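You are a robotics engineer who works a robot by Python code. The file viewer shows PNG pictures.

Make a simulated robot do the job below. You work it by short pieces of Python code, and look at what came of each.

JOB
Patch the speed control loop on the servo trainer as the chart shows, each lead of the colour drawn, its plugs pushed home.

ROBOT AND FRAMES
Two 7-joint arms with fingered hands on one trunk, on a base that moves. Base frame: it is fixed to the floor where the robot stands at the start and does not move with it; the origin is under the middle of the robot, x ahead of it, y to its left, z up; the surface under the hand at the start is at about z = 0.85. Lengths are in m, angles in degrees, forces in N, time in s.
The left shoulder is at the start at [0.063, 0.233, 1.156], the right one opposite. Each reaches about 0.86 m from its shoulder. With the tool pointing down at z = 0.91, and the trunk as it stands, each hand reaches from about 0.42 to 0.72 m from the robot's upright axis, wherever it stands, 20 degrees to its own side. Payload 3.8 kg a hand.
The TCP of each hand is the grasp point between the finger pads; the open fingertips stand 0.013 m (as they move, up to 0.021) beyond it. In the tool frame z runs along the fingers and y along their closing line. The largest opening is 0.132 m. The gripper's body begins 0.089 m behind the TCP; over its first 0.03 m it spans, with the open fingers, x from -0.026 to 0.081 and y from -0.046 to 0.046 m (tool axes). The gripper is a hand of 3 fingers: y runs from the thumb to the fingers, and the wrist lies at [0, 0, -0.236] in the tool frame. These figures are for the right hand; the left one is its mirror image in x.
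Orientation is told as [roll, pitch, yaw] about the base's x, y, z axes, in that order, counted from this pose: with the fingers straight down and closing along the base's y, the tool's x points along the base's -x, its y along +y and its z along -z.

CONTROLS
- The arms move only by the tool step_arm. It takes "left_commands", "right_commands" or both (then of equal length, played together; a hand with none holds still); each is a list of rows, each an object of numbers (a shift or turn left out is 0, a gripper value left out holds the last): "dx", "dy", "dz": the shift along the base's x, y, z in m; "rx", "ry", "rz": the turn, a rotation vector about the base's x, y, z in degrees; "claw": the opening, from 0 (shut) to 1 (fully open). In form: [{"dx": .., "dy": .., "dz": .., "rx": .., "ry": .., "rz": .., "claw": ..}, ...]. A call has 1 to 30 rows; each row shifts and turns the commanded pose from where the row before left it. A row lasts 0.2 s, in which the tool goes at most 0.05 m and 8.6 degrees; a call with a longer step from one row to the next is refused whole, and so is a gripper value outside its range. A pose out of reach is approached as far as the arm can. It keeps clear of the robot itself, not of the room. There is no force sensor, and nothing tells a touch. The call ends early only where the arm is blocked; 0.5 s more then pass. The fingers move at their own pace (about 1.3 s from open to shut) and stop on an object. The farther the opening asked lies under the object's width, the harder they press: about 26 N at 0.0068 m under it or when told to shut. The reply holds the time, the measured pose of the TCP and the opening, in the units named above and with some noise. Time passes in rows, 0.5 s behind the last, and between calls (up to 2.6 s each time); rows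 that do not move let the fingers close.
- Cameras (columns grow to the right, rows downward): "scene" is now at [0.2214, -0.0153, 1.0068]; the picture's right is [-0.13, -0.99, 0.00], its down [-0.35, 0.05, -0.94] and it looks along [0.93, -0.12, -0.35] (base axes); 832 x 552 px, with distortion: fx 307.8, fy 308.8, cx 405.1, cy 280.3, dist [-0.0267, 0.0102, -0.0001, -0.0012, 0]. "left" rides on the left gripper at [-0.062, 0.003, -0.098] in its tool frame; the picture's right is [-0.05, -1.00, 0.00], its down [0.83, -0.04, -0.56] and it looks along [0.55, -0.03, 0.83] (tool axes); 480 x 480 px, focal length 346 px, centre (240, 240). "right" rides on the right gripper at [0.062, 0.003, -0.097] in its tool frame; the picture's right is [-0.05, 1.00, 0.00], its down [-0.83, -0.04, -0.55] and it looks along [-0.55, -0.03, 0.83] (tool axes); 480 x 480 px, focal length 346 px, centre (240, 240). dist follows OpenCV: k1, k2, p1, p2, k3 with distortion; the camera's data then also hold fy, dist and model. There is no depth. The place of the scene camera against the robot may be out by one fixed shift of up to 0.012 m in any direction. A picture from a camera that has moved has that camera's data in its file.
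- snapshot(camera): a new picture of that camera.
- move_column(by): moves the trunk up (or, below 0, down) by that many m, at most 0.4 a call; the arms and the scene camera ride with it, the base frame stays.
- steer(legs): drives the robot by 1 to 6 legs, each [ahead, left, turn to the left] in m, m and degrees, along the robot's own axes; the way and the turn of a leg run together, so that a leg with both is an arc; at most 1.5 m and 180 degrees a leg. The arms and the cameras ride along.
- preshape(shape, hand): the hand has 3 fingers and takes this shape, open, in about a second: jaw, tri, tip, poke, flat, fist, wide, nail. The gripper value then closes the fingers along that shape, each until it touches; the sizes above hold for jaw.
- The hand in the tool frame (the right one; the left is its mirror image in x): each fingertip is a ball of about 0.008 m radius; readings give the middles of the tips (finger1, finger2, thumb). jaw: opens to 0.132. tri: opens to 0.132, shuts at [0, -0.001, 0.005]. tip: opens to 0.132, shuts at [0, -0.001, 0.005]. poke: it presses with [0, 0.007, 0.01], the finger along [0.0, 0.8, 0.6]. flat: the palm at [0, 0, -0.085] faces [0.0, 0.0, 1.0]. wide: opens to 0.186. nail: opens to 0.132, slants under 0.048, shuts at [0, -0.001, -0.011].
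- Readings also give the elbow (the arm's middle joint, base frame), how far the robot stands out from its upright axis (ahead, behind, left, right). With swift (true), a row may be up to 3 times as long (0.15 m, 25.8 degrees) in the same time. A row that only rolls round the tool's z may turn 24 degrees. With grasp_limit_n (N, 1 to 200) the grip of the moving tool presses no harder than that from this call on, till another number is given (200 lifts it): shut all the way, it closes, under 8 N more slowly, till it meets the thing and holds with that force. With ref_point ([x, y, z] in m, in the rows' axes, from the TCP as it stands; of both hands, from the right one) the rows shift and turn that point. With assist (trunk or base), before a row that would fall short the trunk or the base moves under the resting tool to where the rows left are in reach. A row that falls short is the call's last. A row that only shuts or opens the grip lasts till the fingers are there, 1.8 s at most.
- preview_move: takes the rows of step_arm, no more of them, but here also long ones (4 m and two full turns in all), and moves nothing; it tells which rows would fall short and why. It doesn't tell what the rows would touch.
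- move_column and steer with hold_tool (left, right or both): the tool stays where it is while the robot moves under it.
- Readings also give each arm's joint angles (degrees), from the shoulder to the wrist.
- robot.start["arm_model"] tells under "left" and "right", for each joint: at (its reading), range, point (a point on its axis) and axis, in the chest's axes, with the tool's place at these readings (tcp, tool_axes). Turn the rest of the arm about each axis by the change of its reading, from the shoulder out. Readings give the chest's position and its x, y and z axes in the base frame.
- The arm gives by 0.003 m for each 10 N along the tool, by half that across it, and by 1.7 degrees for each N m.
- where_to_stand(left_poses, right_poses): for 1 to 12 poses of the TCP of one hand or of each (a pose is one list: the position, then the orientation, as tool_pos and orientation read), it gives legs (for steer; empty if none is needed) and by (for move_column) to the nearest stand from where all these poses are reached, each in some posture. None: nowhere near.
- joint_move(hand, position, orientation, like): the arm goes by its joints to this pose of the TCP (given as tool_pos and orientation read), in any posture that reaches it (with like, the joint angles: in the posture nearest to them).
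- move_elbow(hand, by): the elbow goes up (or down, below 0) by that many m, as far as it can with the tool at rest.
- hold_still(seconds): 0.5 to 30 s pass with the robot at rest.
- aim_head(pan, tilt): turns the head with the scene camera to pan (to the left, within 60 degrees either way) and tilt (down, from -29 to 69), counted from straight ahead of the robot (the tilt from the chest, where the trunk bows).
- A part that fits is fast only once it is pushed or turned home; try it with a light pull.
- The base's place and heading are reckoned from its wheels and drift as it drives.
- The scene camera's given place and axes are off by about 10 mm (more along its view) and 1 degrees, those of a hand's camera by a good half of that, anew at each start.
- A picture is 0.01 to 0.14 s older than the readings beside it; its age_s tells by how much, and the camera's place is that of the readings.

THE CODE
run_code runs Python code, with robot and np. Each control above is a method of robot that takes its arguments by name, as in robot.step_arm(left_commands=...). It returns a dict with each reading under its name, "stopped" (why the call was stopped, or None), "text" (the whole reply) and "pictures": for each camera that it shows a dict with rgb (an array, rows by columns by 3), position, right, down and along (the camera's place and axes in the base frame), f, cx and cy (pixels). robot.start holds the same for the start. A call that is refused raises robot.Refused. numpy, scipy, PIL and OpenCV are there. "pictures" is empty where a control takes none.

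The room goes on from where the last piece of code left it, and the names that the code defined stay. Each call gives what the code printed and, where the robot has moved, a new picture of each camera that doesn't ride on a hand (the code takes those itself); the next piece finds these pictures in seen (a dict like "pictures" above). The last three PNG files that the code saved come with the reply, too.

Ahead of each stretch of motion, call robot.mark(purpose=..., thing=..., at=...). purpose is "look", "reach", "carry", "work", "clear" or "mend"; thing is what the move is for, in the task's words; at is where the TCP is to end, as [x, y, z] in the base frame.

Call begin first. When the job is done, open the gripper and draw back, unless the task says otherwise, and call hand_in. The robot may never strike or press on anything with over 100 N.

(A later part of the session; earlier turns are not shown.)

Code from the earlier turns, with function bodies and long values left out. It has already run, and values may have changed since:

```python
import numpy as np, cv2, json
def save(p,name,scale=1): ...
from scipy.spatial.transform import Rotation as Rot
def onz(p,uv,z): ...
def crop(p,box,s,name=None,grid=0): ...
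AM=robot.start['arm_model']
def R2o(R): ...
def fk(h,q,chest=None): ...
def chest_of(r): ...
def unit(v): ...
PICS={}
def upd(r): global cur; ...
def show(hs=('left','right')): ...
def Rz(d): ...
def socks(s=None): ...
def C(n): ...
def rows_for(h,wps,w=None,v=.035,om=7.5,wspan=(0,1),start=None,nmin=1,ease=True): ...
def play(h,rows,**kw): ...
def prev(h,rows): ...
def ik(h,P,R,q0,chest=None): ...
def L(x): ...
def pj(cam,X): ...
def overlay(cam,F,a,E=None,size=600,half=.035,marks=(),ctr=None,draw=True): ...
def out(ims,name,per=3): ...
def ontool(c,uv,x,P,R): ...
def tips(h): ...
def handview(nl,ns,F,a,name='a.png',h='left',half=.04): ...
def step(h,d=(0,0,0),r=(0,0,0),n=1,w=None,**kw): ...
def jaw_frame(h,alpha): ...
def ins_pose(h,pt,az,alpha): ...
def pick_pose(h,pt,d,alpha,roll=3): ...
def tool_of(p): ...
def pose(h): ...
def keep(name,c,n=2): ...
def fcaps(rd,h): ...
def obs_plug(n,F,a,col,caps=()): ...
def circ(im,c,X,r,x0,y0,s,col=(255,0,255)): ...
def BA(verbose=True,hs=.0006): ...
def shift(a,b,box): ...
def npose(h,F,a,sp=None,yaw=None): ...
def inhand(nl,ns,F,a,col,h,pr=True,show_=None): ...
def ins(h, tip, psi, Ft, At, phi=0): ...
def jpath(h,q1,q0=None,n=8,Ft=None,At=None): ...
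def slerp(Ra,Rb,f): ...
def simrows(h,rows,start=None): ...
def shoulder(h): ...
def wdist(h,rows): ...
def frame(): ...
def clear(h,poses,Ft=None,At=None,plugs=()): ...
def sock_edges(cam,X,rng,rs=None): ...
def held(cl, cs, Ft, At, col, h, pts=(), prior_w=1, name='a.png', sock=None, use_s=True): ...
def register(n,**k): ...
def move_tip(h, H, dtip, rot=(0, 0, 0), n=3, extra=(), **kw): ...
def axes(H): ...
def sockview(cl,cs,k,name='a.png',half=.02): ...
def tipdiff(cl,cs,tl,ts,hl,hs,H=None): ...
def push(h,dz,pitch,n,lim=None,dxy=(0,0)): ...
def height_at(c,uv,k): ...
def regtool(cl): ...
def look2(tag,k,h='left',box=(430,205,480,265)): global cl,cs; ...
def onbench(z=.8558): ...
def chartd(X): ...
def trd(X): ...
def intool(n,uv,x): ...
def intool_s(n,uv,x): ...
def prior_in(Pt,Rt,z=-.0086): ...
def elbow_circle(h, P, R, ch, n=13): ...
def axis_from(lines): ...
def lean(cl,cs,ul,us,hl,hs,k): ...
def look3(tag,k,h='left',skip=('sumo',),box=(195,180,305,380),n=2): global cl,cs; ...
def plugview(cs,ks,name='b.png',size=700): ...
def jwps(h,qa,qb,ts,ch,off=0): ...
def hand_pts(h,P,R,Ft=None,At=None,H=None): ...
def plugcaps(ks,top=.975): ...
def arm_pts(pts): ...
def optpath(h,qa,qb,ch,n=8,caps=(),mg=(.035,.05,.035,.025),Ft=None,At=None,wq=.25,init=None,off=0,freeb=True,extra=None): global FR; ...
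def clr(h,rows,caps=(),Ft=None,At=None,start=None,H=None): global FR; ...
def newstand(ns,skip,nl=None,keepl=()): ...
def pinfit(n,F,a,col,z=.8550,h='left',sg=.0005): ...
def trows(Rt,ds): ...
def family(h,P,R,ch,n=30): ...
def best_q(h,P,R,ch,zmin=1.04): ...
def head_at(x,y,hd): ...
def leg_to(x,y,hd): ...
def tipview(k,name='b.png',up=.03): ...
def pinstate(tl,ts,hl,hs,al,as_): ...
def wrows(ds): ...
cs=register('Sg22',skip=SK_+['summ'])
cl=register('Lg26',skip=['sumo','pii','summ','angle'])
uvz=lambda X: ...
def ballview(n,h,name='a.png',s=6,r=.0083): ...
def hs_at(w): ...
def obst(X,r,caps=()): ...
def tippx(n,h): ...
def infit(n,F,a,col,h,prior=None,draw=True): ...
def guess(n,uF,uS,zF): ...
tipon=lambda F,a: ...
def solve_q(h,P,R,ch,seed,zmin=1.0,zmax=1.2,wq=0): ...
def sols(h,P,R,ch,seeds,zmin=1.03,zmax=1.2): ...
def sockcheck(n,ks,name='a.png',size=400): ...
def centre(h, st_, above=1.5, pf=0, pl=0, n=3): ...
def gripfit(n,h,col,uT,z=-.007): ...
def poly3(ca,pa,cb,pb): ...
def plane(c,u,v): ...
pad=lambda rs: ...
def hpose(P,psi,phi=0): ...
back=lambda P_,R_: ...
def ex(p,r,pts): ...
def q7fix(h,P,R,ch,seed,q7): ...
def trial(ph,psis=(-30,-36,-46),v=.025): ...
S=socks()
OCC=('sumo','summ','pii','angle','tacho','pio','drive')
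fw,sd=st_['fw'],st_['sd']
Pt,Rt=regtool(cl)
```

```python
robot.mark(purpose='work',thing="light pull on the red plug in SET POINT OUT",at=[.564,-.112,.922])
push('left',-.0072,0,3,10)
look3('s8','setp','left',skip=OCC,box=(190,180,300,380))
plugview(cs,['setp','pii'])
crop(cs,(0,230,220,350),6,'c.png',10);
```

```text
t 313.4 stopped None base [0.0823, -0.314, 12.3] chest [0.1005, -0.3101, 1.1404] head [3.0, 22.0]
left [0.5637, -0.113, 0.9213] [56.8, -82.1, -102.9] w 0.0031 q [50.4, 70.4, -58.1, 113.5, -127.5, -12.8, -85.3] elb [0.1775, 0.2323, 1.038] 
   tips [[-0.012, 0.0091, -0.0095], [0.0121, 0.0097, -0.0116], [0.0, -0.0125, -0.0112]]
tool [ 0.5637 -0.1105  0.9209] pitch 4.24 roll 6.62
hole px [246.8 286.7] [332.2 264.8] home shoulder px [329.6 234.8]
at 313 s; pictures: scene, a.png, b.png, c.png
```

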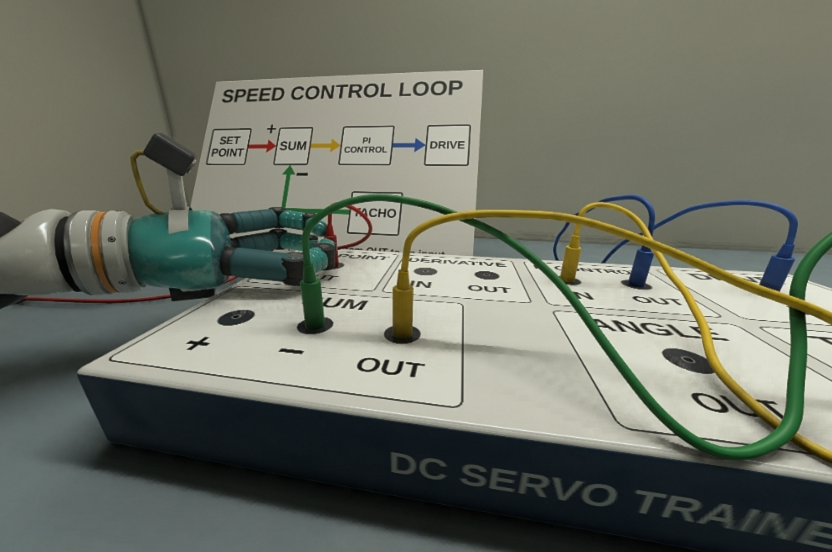

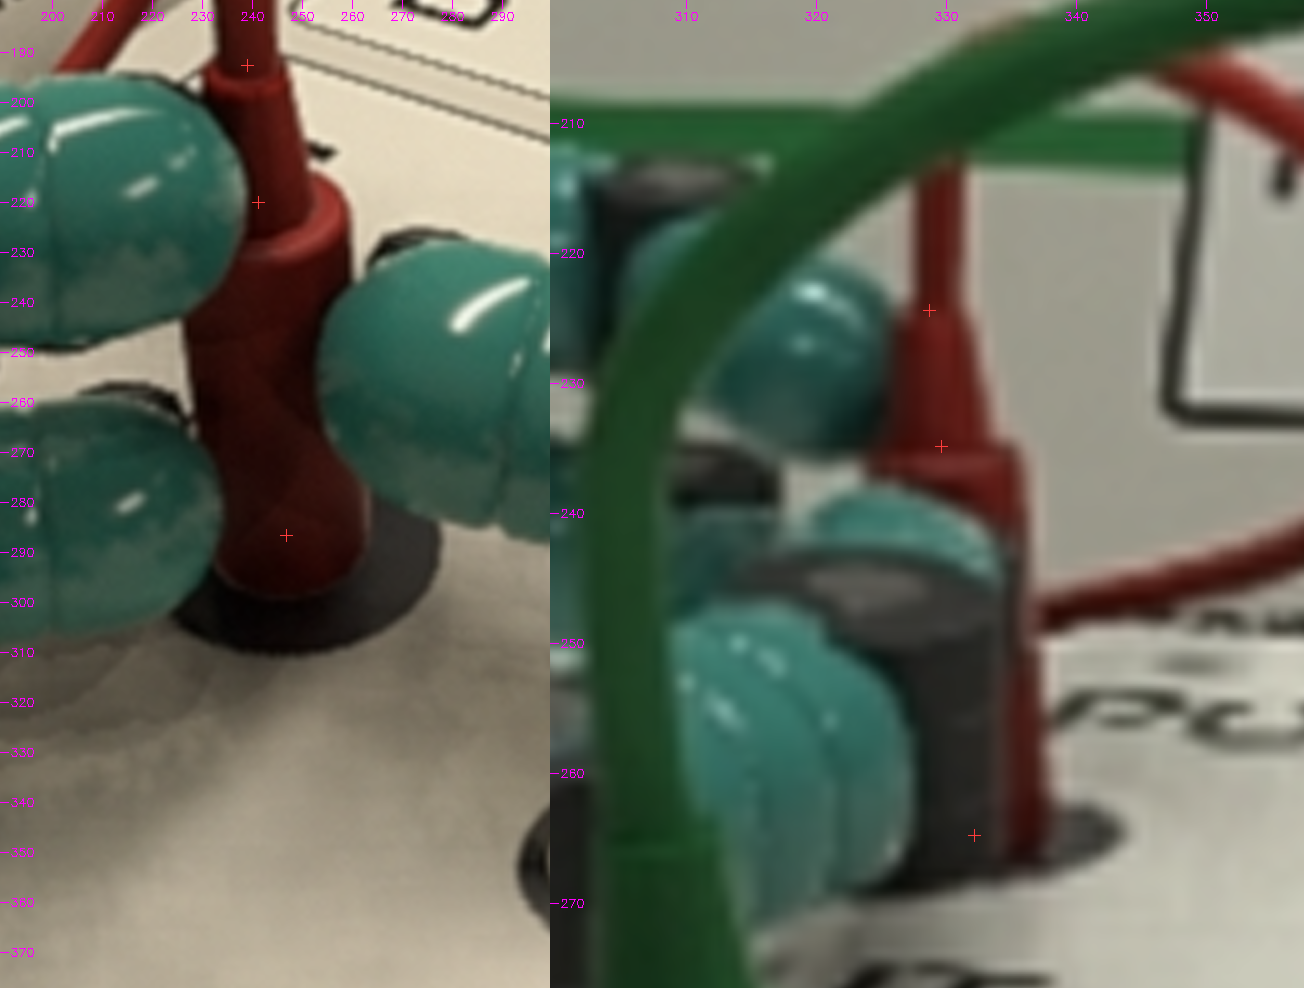

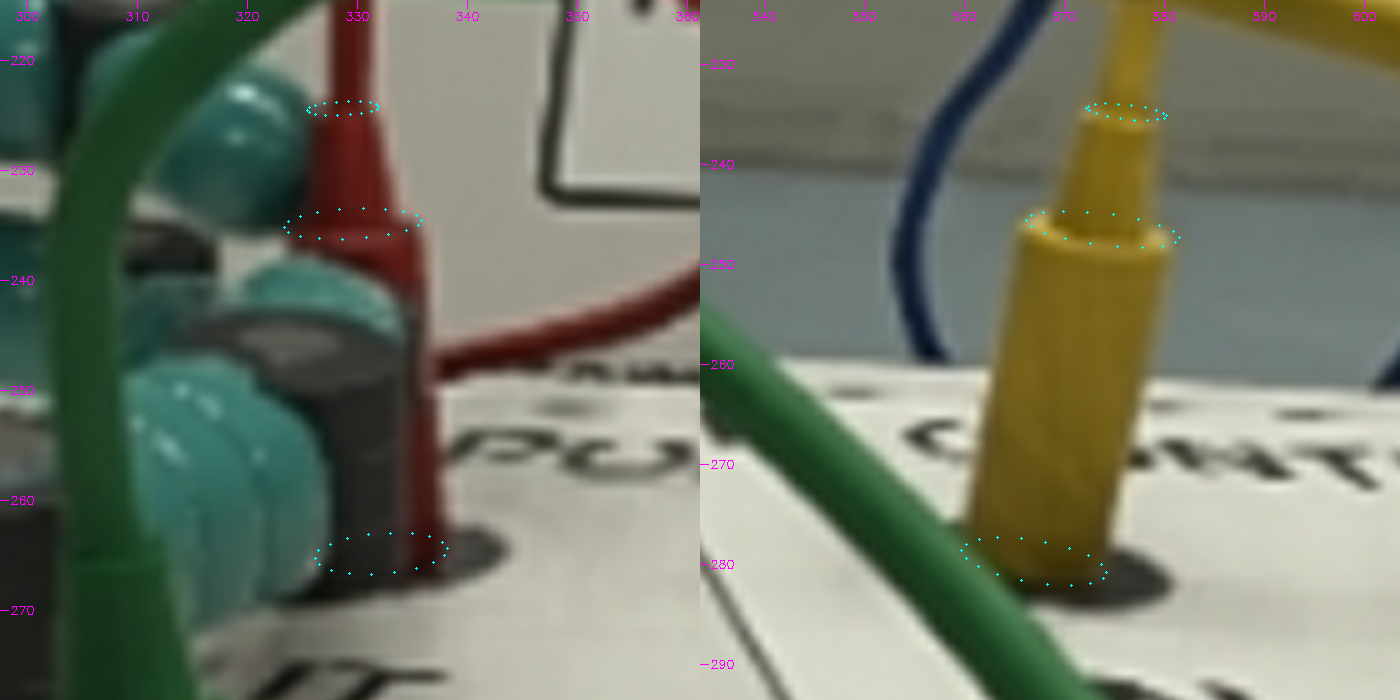

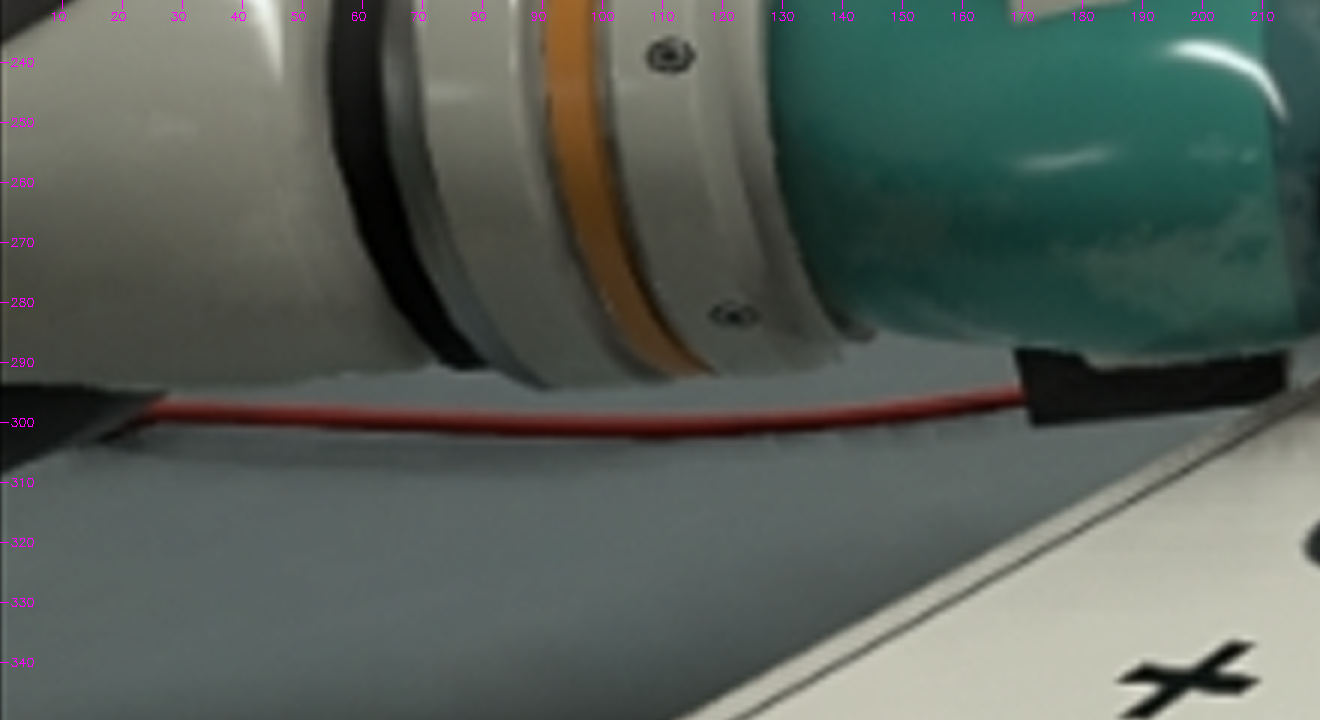

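```python
c1=C('Ss1'); out([crop(c1,(0,275,80,320),12,None,10)],'a.png')
for u in[(1,298),(15,297),(25,297.5),(60,298.5),(110,301),(170,296)]: print(u,onz(c1,u,.8556 if u[0]<30 else .852).round(3))
print([ (n,PICS[n]['rd']['time']) for n in('S7d','Ss1','Ss2')]); out([crop(C('S7d'),(0,275,80,320),12,None,10)],'b.png')
```

```text
(1, 298) [0.472 0.248 0.856]
(15, 297) [0.478 0.238 0.856]
(25, 297.5) [0.48  0.226 0.856]
(60, 298.5) [0.493 0.198 0.852]
(110, 301) [0.505 0.137 0.852]
(170, 296) [0.534 0.087 0.852]
[('S7d', 304.1), ('Ss1', 306.6), ('Ss2', 307.7)]
at 313 s; pictures: a.png, b.png
```

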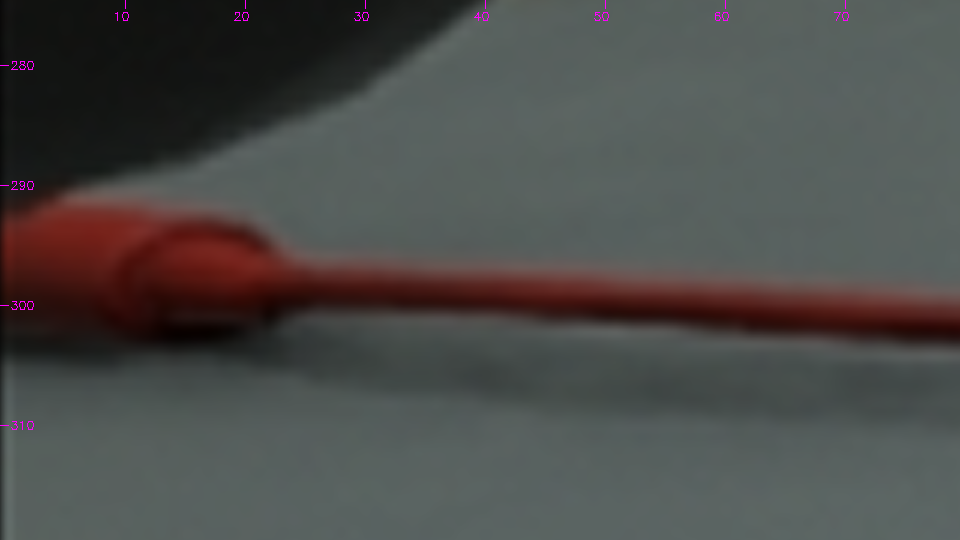

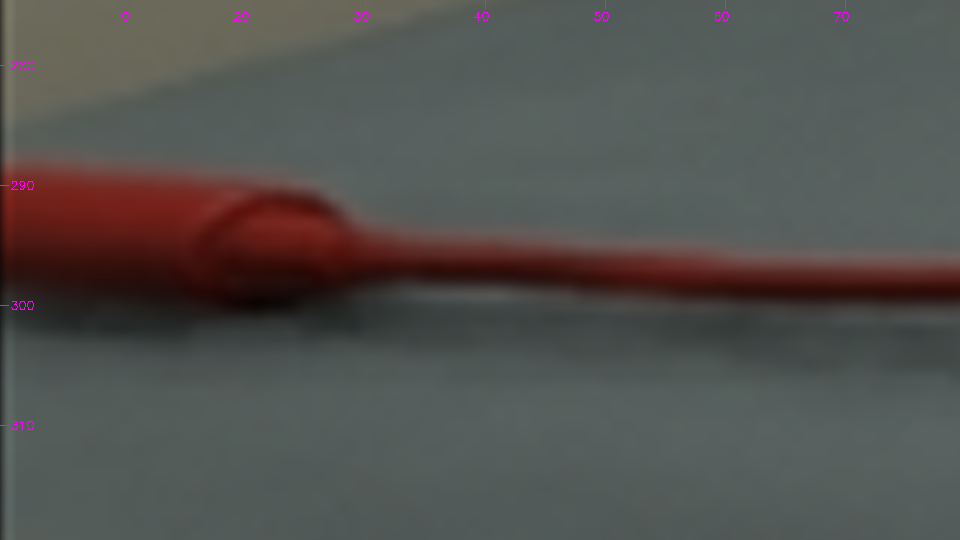

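```python
ar=unit([-.33,.94,0]); Fr=np.array([.477,.232,.8556])+ar*.03
Pp,Rp=npose('left',Fr,ar,.0218); Ph=Pp.copy(); Ph[2]=.905; print(Ph,R2o(Rp))
P,R=pose('left'); ch=chest_of(cur); q0=np.array(cur['left_joint angles']); off=P-fk('left',q0,ch)[0]
P[2]=.9225
Pr0=P-R[:,2]*.028+[0,0,.004]; Pr=P-R[:,2]*.05+[0,0,.014]; qr=ik('left',Pr-off,R,q0); print(qr.round())
m,qh,e=solve_q('left',Ph-off,Rp,ch,[80,70,-65,100,-90,85,-130],1.1,1.2,wq=.002); print(m,qh.round(),e)
capsL=plugcaps(['setp','summ'],.98)
wps,Q=optpath('left',qr,qh,ch,caps=capsL,mg=(.02,.05,.035,.02),off=off,wq=.3)
rows=rows_for('left',[(Pr0,R),(Pr,R)]+wps,v=.04,om=8,start=(P,R))
clr('left',rows,capsL,H=hs_at(.022)); prev('left',rows)
print('wrist y',[round((p-.236*r[:,2])[1],2) for p,r in simrows('left',rows)])
```

```text
[0.4748 0.2399 0.905 ] [  0.       0.     -76.6557]
[  48.   81.  -58.  119. -128.  -19.  -82.]
11.807468436283386 [  85.   89.  -73.   88.  -81.   80. -160.] [0.1772 0.2408 1.1879]
[  52.   89.  -61.  124. -113.   -8.  -94.] [ 0.524 -0.047  0.933] elb [0.13 0.25 1.13]
[  57.   94.  -61.  126.  -97.    5. -109.] [ 0.518 -0.016  0.926] elb [0.12 0.25 1.16]
[  61.   97.  -61.  124.  -83.   18. -122.] [0.512 0.021 0.921] elb [0.11 0.25 1.18]
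[  66.   99.  -61.  119.  -75.   33. -133.] [0.506 0.063 0.917] elb [0.12 0.25 1.19]
[  71.   98.  -63.  112.  -72.   47. -140.] [0.498 0.106 0.913] elb [0.12 0.25 1.19]
[  76.   96.  -66.  104.  -73.   59. -147.] [0.49  0.151 0.91 ] elb [0.14 0.25 1.19]
[  81.   93.  -69.   96.  -76.   71. -153.] [0.483 0.195 0.907] elb [0.16 0.25 1.19]
[  85.   89.  -72.   88.  -81.   80. -160.] [0.475 0.24  0.905] elb [0.18 0.24 1.19]
clear trainer/bench/chart/plugs
 [[ 10  24  22  18  19  33  53  80 110 141 173 201 215 227 233]
 [ 56  71  71  67  64  62  60  59  59  59  60  59  58  58  58]
 [ 92 115 118 120 122 122 123 122 121 120 118 116 118 123 126]
 [ 17  45  57  70  87 105 128 154 177 193 210 228 247 262 269]]
15 rows: left hand would fall short: row 8, 9, 10, 11, 12, 13, 14, 15 (row 8: joint 3, 5 at its end (1 is at the shoulder); short by 0.025 m and 7.0 degrees; another posture of the arm reaches the last pose; with assist the robot looks for a place from which the rows are in reach)
left fingertips at the last pose, as now bent (base frame): [[0.485, 0.229, 0.915], [0.479, 0.253, 0.916], [0.46, 0.236, 0.916]]
wrist y [np.float64(0.07), np.float64(0.1), np.float64(0.1), np.float64(0.11), np.float64(0.11), np.float64(0.12), np.float64(0.13), np.float64(0.15), np.float64(0.17), np.float64(0.18), np.float64(0.2), np.float64(0.21), np.float64(0.23), np.float64(0.24), np.float64(0.24)]
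at 313 s; pictures: scene
```

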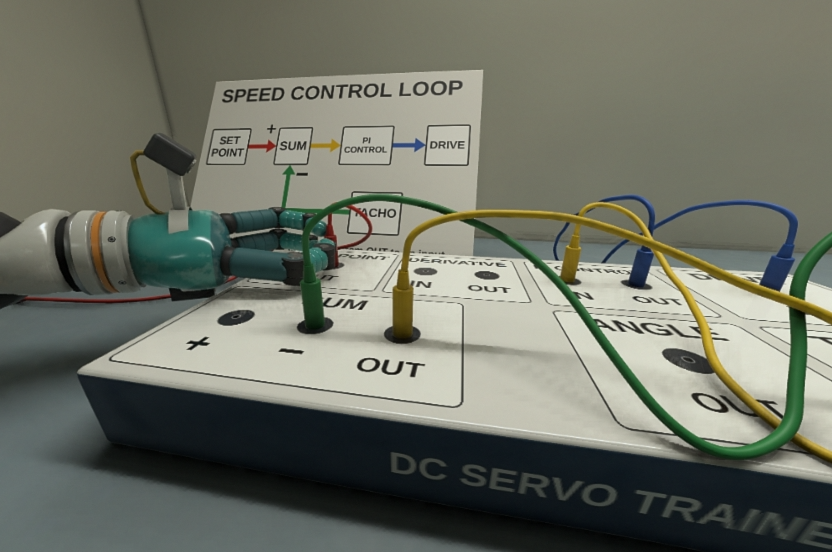

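```python
def rot(R,dyaw,dp):
    R=Rz(dyaw)@R; return Rot.from_rotvec(np.cross([0,0,1],unit(R[:,2]*[1,1,0]))*np.radians(dp)).as_matrix()@R
good=[]
for dy in(0,6,12,18,24):
  for dp in(22,35):
    W=[(Pr0,rot(R,dy*.2,3)),(P-R[:,2]*.05+[0,0,.014],rot(R,dy*.6,dp*.5)),(np.array([.522,-.04,.94]),rot(R,dy,dp)),(np.array([.50,.09,.925]),slerp(rot(R,dy,dp),Rp,.5)),(Ph,Rp)]
    rows=rows_for('left',W,v=.04,om=8,start=(P,R)); t=robot.preview_move(left_commands=rows)['text'].split('\n')[0]; print(dy,dp,len(rows),t[:120])
    if 'every row' in t: good.append((dy,dp,W))
```

```text
0 22 13 left hand would fall short: row 6, 7, 8, 9, 10, 11, 12, 13 (row 6: joint 3, 5 at its end (1 is at the shoulder); short b
0 35 14 left hand would fall short: row 6, 7, 8, 9, 10, 11, 12, 13, 14 (row 6: joint 3, 5 at its end (1 is at the shoulder); sho
6 22 14 every row is in reach
6 35 14 every row is in reach
12 22 14 every row is in reach
12 35 15 every row is in reach
18 22 15 every row is in reach
18 35 15 every row is in reach
24 22 16 every row is in reach
24 35 16 every row is in reach
at 313 s; pictures: scene
```

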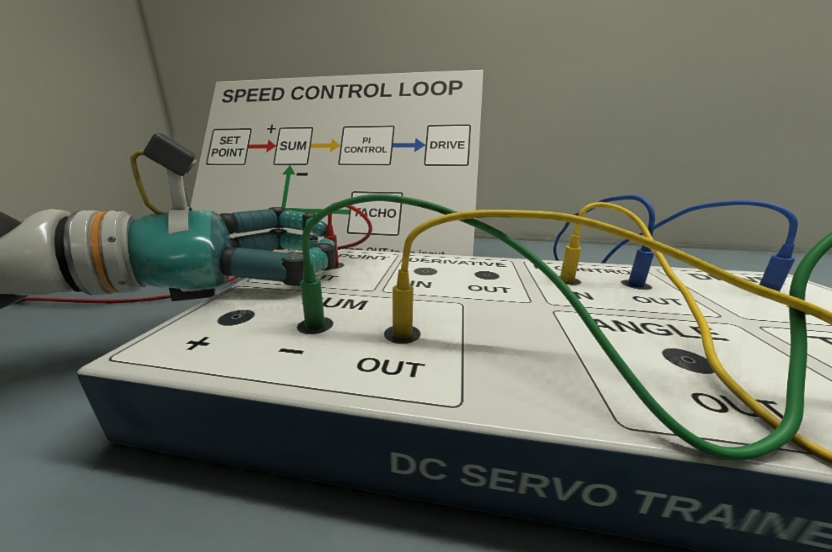

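```python
print([(g[0],g[1]) for g in good])
for g in good:
    if g[0]==12 and g[1]==22:
        for w in g[2]: print(np.round(w[0],4), np.round(R2o(w[1]),1), w[2:] if len(w)>2 else '')
```

```text
[(6, 22), (6, 35), (12, 22), (12, 35), (18, 22), (18, 35), (24, 22), (24, 35)]
[ 0.5453 -0.0909  0.9286] [ 42.4 -80.2 -86.2] 
[ 0.53   -0.0752  0.9402] [ 23.  -73.4 -62.6] 
[ 0.522 -0.04   0.94 ] [ 13.2 -63.  -48.6] 
[0.5   0.09  0.925] [ 10.1 -30.8 -62.8] 
[0.4748 0.2399 0.905 ] [  0.    0.  -76.7] 
at 313 s; pictures: none, as the robot has not moved
```

```python
W=[g[2] for g in good if g[0]==12 and g[1]==22][0]
robot.mark(purpose='clear',thing='red lead plug in the set-point socket',at=[float(x) for x in W[0][0]])
play('left',[dict(claw=.022/.132)],grasp_limit_n=200); show(['left'])
rows=rows_for('left',W,v=.04,om=8); prev('left',rows)
keep('Lrel','left',1); save(PICS['Lrel'],'a.png',1.5)
```

```text
t 314.7 stopped None base [0.0823, -0.314, 12.3] chest [0.1005, -0.3098, 1.1407] head [3.0, 22.0]
left [0.5627, -0.1117, 0.9225] [57.6, -82.0, -103.8] w 0.0214 q [50.6, 70.5, -58.1, 113.5, -127.5, -12.9, -85.2] elb [0.1765, 0.2325, 1.0413] 
   tips [[-0.0125, 0.018, -0.0099], [0.0113, 0.0191, -0.0107], [-0.0002, -0.0201, -0.0118]]
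14 rows: every row is in reach
left fingertips at the last pose, as now bent (base frame): [[0.495, 0.231, 0.915], [0.489, 0.254, 0.916], [0.454, 0.234, 0.917]]
at 315 s; pictures: scene, a.png
```

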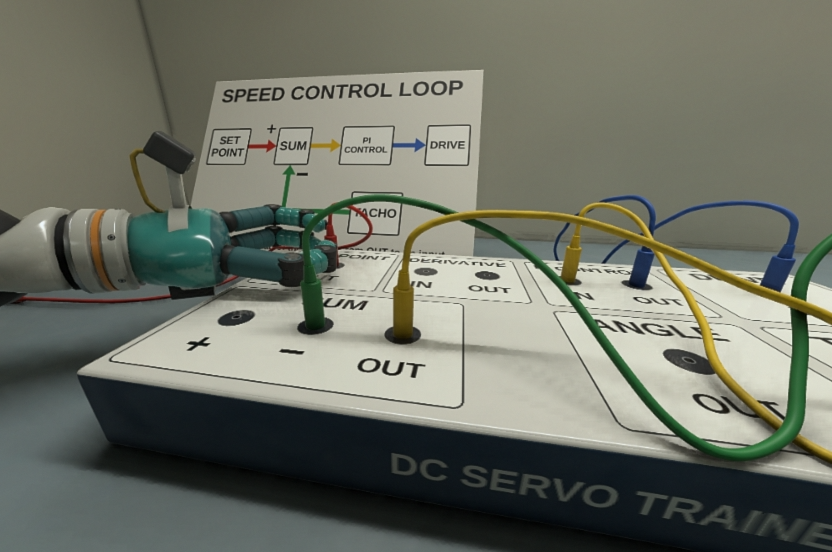

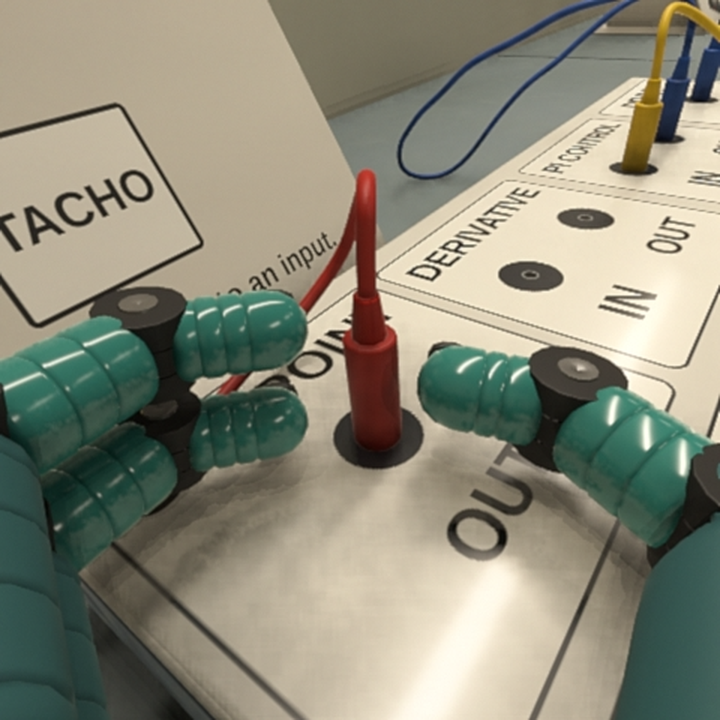

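```python
robot.mark(purpose='reach',thing='second plug of the red lead',at=[float(x) for x in W[-1][0]])
play('left',rows); show(['left'])
keep('Lr2a','left',1); save(PICS['Lr2a'],'a.png',1.8)
print(pj(C('Lr2a'),np.array([Fr,Fr-ar*.03])))
```

```text
t 317.9 stopped None base [0.0823, -0.314, 12.3] chest [0.1004, -0.3098, 1.1407] head [3.0, 22.0]
left [0.4736, 0.2384, 0.9061] [-0.3, 0.0, -76.5] w 0.0215 q [66.3, 83.6, -44.8, 86.7, -89.9, 90.7, -159.6] elb [0.1774, 0.2475, 1.139] 
   tips [[-0.0125, 0.018, -0.0099], [0.0113, 0.0191, -0.0107], [-0.0002, -0.0201, -0.0118]]
[[241.1689 216.2482]
 [237.3174 158.0122]]
at 318 s; pictures: scene, a.png
```

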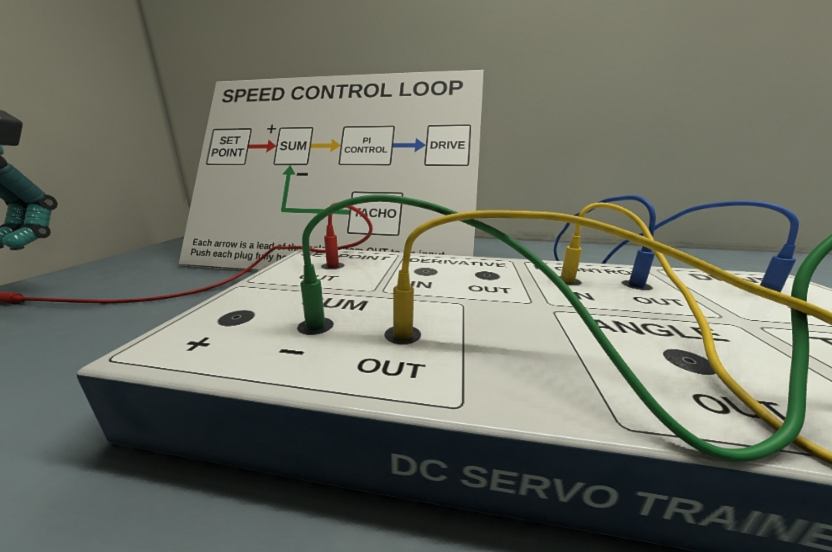

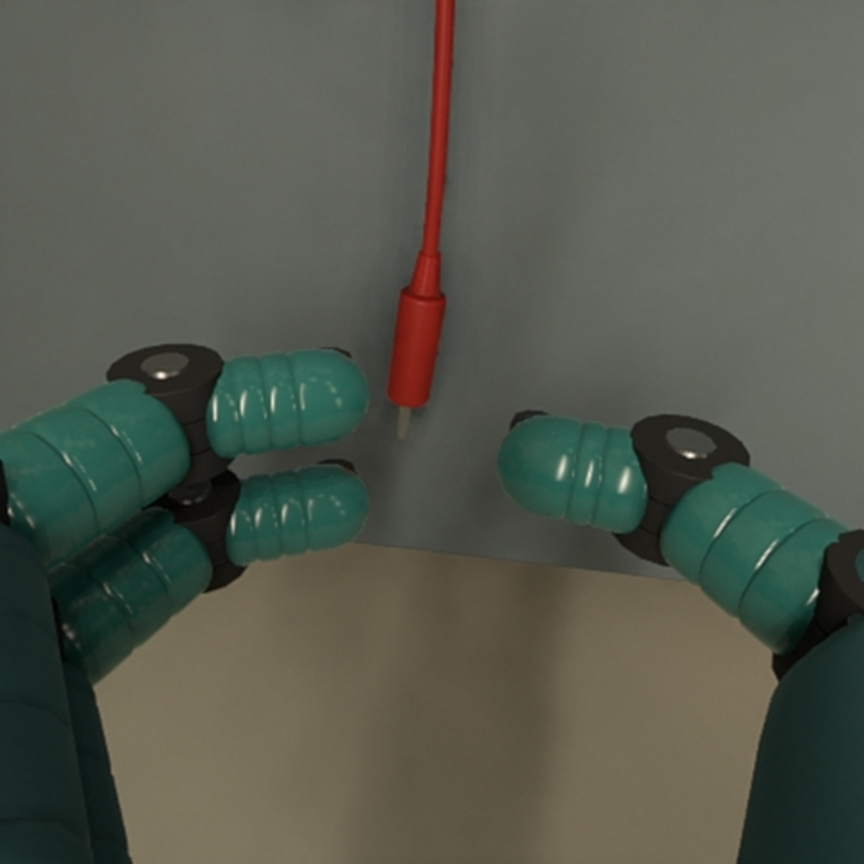

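```python
c=C('Lr2a')
F0=onz(c,(409/1.8,400/1.8),.8556); S0=onz(c,(423/1.8,297/1.8),.8556); a0=unit(F0-S0); print(F0,S0,np.linalg.norm(F0-S0),a0)
F,a,E,Pt,Rt=pinfit('Lr2a',F0,a0,'red',.8552,'left',sg=.001)
print(F,a)
keep('Sr2a','scene',2)
out([overlay(c,F,a,size=700,half=.04)],'a.png')
Pn,Rn=npose('left',F,a); print(Pn,R2o(Rn))
```

```text
[0.4728 0.2655 0.8556] [0.4771 0.2354 0.8556] 0.030332686309750702 [-0.1411  0.99    0.    ]
F [0.4737 0.2646 0.8548] a [-0.1209  0.9927 -0.0011] dims [0.03   0.0058] n [38] rms 0.17 sd mm [0.12 0.31 0.6 ] deg [0.3 0.3]
plug in tool [24.5  4.9 51.2] [0.994 0.113 0.   ] tool [0.4749 0.2398 0.906 ]
[0.4737 0.2646 0.8548] [-0.1209  0.9927 -0.0011]
[0.4771 0.2408 0.8595] [  0.       0.     -89.0562]
at 318 s; pictures: a.png
```

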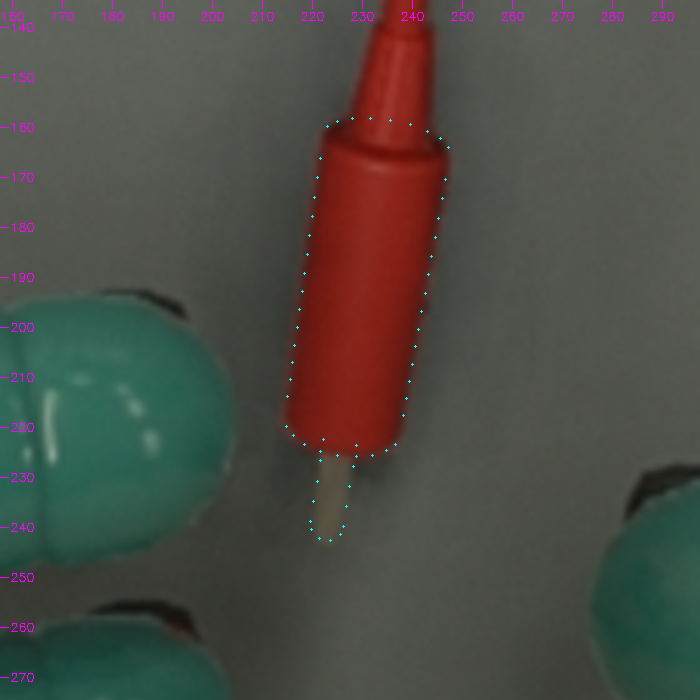

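```python
print([ (j['range']) for j in robot.start['arm_model']['left']['joints']] if 'joints' in robot.start['arm_model']['left'] else robot.start['arm_model']['left'].keys())
Pc,Rc=pose('left'); off=Pc-Pt; print('off',off)
Ph2=np.array([Pn[0],Pn[1],.877])+off
Rcorr=Rc@Rt.T
Rh2=Rcorr@Rn
rows=rows_for('left',[(Ph2,Rh2)],v=.02,om=6); prev('left',rows)
r=robot.preview_move(left_commands=rows+[dict(dz=-.015),dict(dz=-.015)]); print(r['text'])
```

```text
dict_keys(['at', 'range', 'point', 'axis', 'slides', 'tcp', 'tool_axes'])
off [0. 0. 0.]
4 rows: every row is in reach
left fingertips at the last pose, as now bent (base frame): [[0.494, 0.227, 0.886], [0.494, 0.251, 0.887], [0.455, 0.239, 0.888]]
every row is in reach
left fingertips at the last pose, as now bent (base frame): [[0.494, 0.227, 0.856], [0.494, 0.251, 0.857], [0.455, 0.239, 0.858]]
at 318 s; pictures: scene
```

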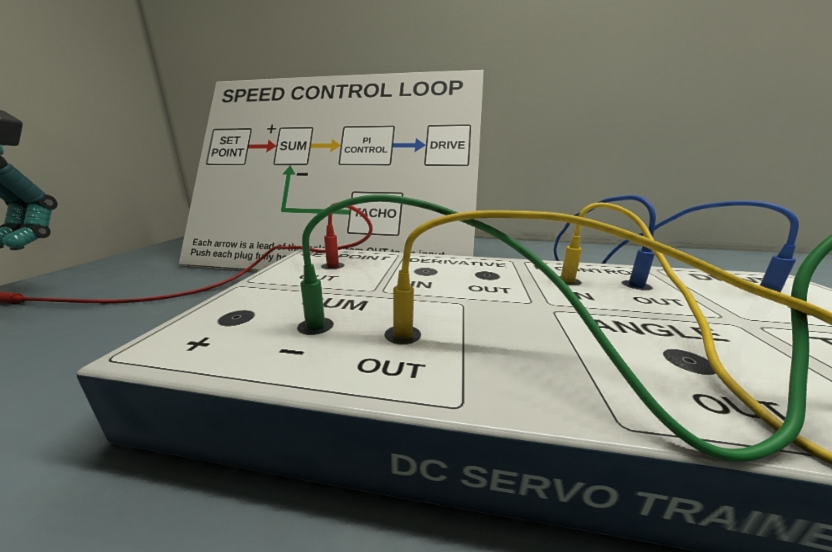

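```python
print(AM['left']['range'])
q=np.array(cur[[k for k in cur if 'left' in k and 'joint' in k][0]]); print(ik('left',Ph2,Rh2,q).round())
robot.mark(purpose='reach',thing='second plug of the red lead',at=[float(Pn[0]),float(Pn[1]),.847])
play('left',rows); show(['left'])
keep('Lr2b','left',1)
F,a,E,Pt,Rt=pinfit('Lr2b',F,a,'red',.8552,'left',sg=.001)
out([overlay(C('Lr2b'),F,a,size=700,half=.04)],'a.png')
```

```text
[[-66.0, 170.0], [-23.0, 147.0], [-147.0, 147.0], [2.0, 144.0], [-164.0, 164.0], [-115.0, 115.0], [-172.0, 172.0]]
[  64.   82.  -46.   85.  -92.   87. -173.]
t 319.3 stopped None base [0.0823, -0.314, 12.3] chest [0.1004, -0.3098, 1.1408] head [3.0, 22.0]
left [0.4764, 0.2398, 0.8759] [0.1, 0.0, -89.1] w 0.0215 q [65.1, 82.8, -47.7, 86.2, -90.8, 86.2, -172.2] elb [0.1785, 0.2443, 1.1352] 
   tips [[-0.0125, 0.018, -0.0099], [0.0113, 0.0191, -0.0107], [-0.0002, -0.0201, -0.0118]]
F [0.4736 0.2643 0.8549] a [-0.1179  0.993  -0.0018] dims [0.03   0.0058] n [38] rms 0.20 sd mm [0.08 0.31 0.47] deg [0.3 0.3]
plug in tool [23.5 -2.3 21.3] [ 0.995 -0.101  0.001] tool [0.4763 0.2408 0.8763]
at 319 s; pictures: scene, a.png
```

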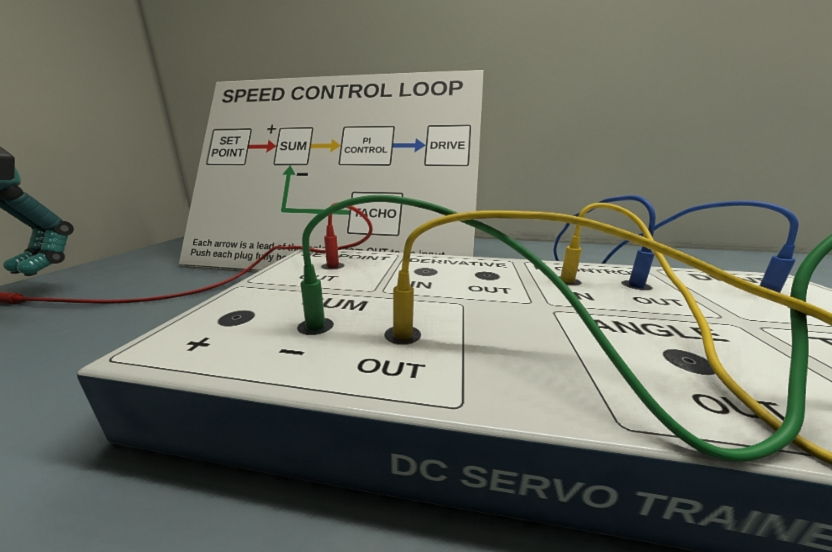

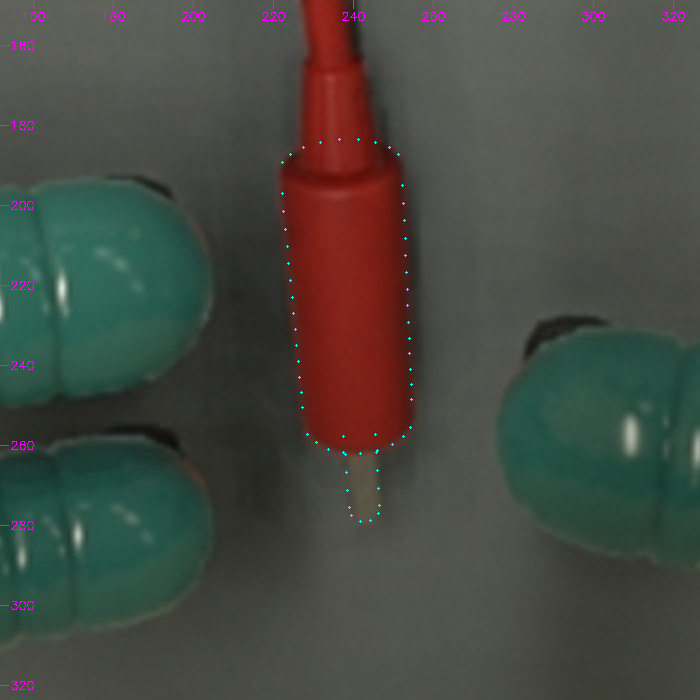

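```python
rows=trows(Rt,[(1.3,.7,10),(.6,.3,10),(0,0,6.5),(0,0,3.3)])
r=robot.preview_move(left_commands=rows); print(r['text'])
if 'every row' in r['text']:
    play('left',rows); show(['left'])
    keep('Lr2c','left',1)
    F,a,E,Pt,Rt=pinfit('Lr2c',F,a,'red',.8552,'left',sg=.001)
    out([overlay(C('Lr2c'),F,a,size=700,half=.04)],'a.png')
```

```text
every row is in reach
left fingertips at the last pose, as now bent (base frame): [[0.495, 0.229, 0.857], [0.495, 0.253, 0.858], [0.456, 0.241, 0.858]]
t 320.5 stopped None base [0.0823, -0.314, 12.3] chest [0.1009, -0.3082, 1.1412] head [3.0, 22.0]
left [0.4751, 0.2411, 0.8465] [0.2, 0.0, -89.1] w 0.0216 q [69.5, 83.5, -59.4, 85.2, -88.3, 78.8, -172.8] elb [0.1805, 0.2459, 1.141] 
   tips [[-0.0128, 0.0189, -0.0113], [0.0113, 0.0191, -0.0107], [-0.0002, -0.0201, -0.0118]]
F [0.4732 0.2654 0.8546] a [-0.1195  0.9928 -0.0022] dims [0.03   0.0058] n [38] rms 0.17 sd mm [0.07 0.27 0.31] deg [0.2 0.3]
plug in tool [21.6 -2.2 -7.7] [ 0.995 -0.102  0.002] tool [0.4758 0.2439 0.8469]
at 321 s; pictures: scene, a.png
```

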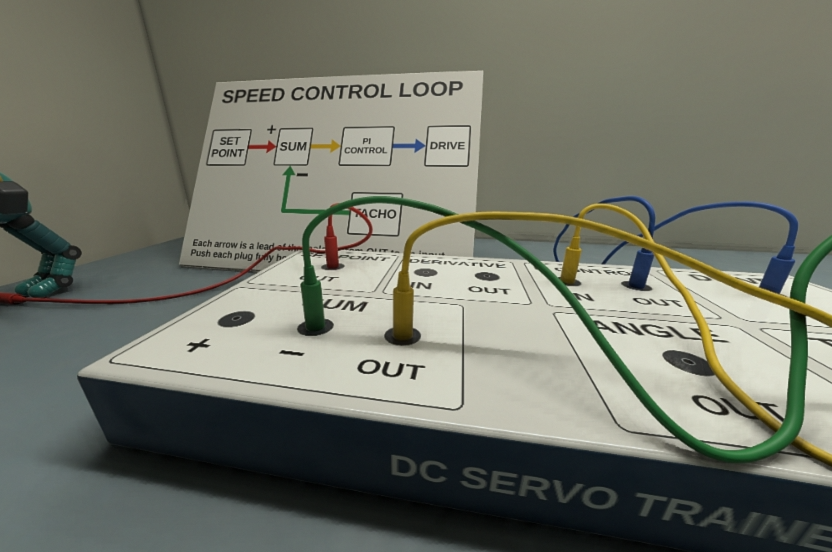

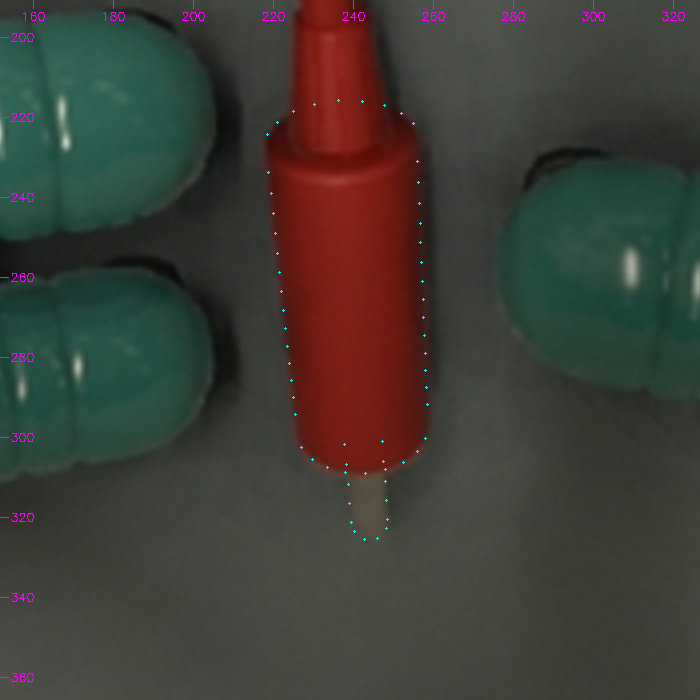

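```python
play('left',[dict(claw=0)],grasp_limit_n=5); show(['left'])
robot.mark(purpose='carry',thing='second plug of the red lead, to SUM +',at=[.445,-.1,.935])
play('left',[dict(dz=.008),dict(dz=.008)]); show(['left'])
keep('Lr2d','left',1); out([crop(PICS['Lr2d'],(170,170,320,350),5,None,10)],'a.png')
```

```text
t 321.2 stopped None base [0.0823, -0.314, 12.3] chest [0.1008, -0.3083, 1.1412] head [3.0, 22.0]
left [0.4749, 0.2408, 0.8464] [0.2, 0.0, -89.1] w 0.0105 q [69.5, 83.5, -59.4, 85.2, -88.3, 78.8, -172.7] elb [0.1805, 0.2459, 1.141] 
   tips [[-0.0127, 0.0116, -0.0104], [0.0122, 0.0115, -0.011], [0.0002, -0.0141, -0.012]]
t 322.2 stopped None base [0.0823, -0.314, 12.3] chest [0.101, -0.3081, 1.1412] head [3.0, 22.0]
left [0.4762, 0.2425, 0.8641] [0.2, 0.0, -89.1] w 0.007 q [70.5, 84.5, -58.7, 85.8, -87.5, 80.5, -172.8] elb [0.176, 0.2459, 1.1472] 
   tips [[-0.0123, 0.0114, -0.0109], [0.0122, 0.0101, -0.0109], [0.0002, -0.0141, -0.012]]
at 322 s; pictures: scene, a.png
```

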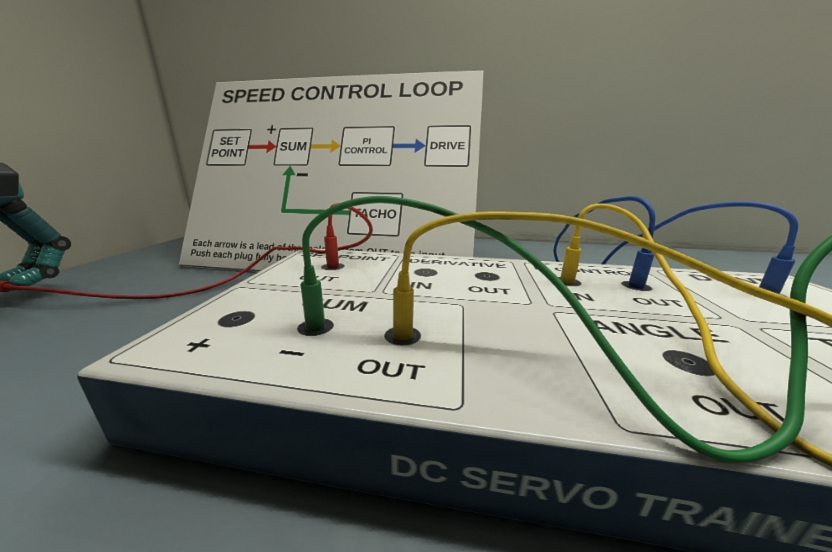

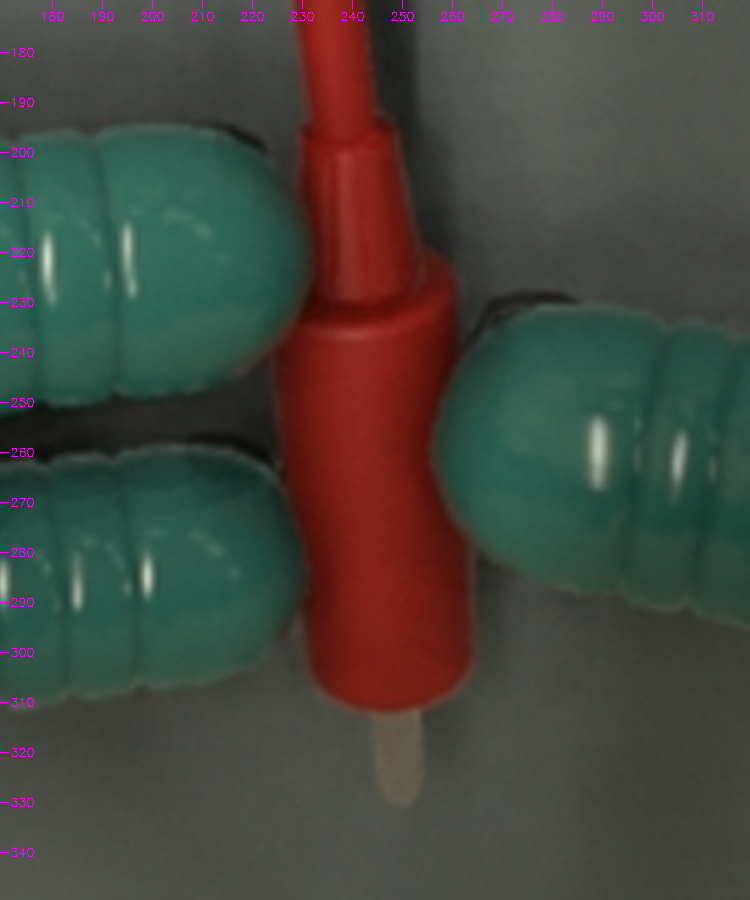

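```python
FtL,AtL,im=gripfit('Lr2d','left','red',(249.5,326)); out([im],'a.png')
S=socks(); OCC=('sumo','summ','pii','angle','tacho','pio','drive','setp')
ch=chest_of(cur); q=np.array(cur[[k for k in cur if 'left' in k and 'joint' in k][0]])
for psi in (-45,-55,-65,-75):
    Pe,Re=ins('left',S['sump']+[0,0,.018],psi,FtL,AtL,2)
    print(psi,Pe.round(3),sols('left',Pe,Re,ch,[q,[50,70,-58,113,-127,-13,-85]],zmin=.95))
```

```text
grip F [22.2 -4.1 -8.7] a [ 0.991 -0.117 -0.059]
-45 [ 0.452 -0.105  0.953]  12 [  21   77  -37  132 -125  -17  -97] [0.07 0.24 1.04] |  12 [  21   77  -37  132 -125  -17  -97] [0.07 0.24 1.04]
-55 [ 0.452 -0.106  0.953]  -7 [  11   56  -12  124  -45   30 -180] [0.04 0.19 0.94] |  17 [  63   88  -87  126 -124  -37  -91] [0.15 0.25 1.13]
-65 [ 0.45  -0.107  0.953] -10 [  17   56  -13  117  -40   43 -182] [0.06 0.2  0.94] |  25 [  86   84 -111  118 -133  -48  -80] [0.19 0.24 1.16]
-75 [ 0.449 -0.108  0.953] -10 [  24   55  -16  109  -37   56 -183] [0.1  0.2  0.94] |  21 [  93   80 -116  111 -143  -57  -70] [0.22 0.23 1.17]
at 322 s; pictures: a.png
```

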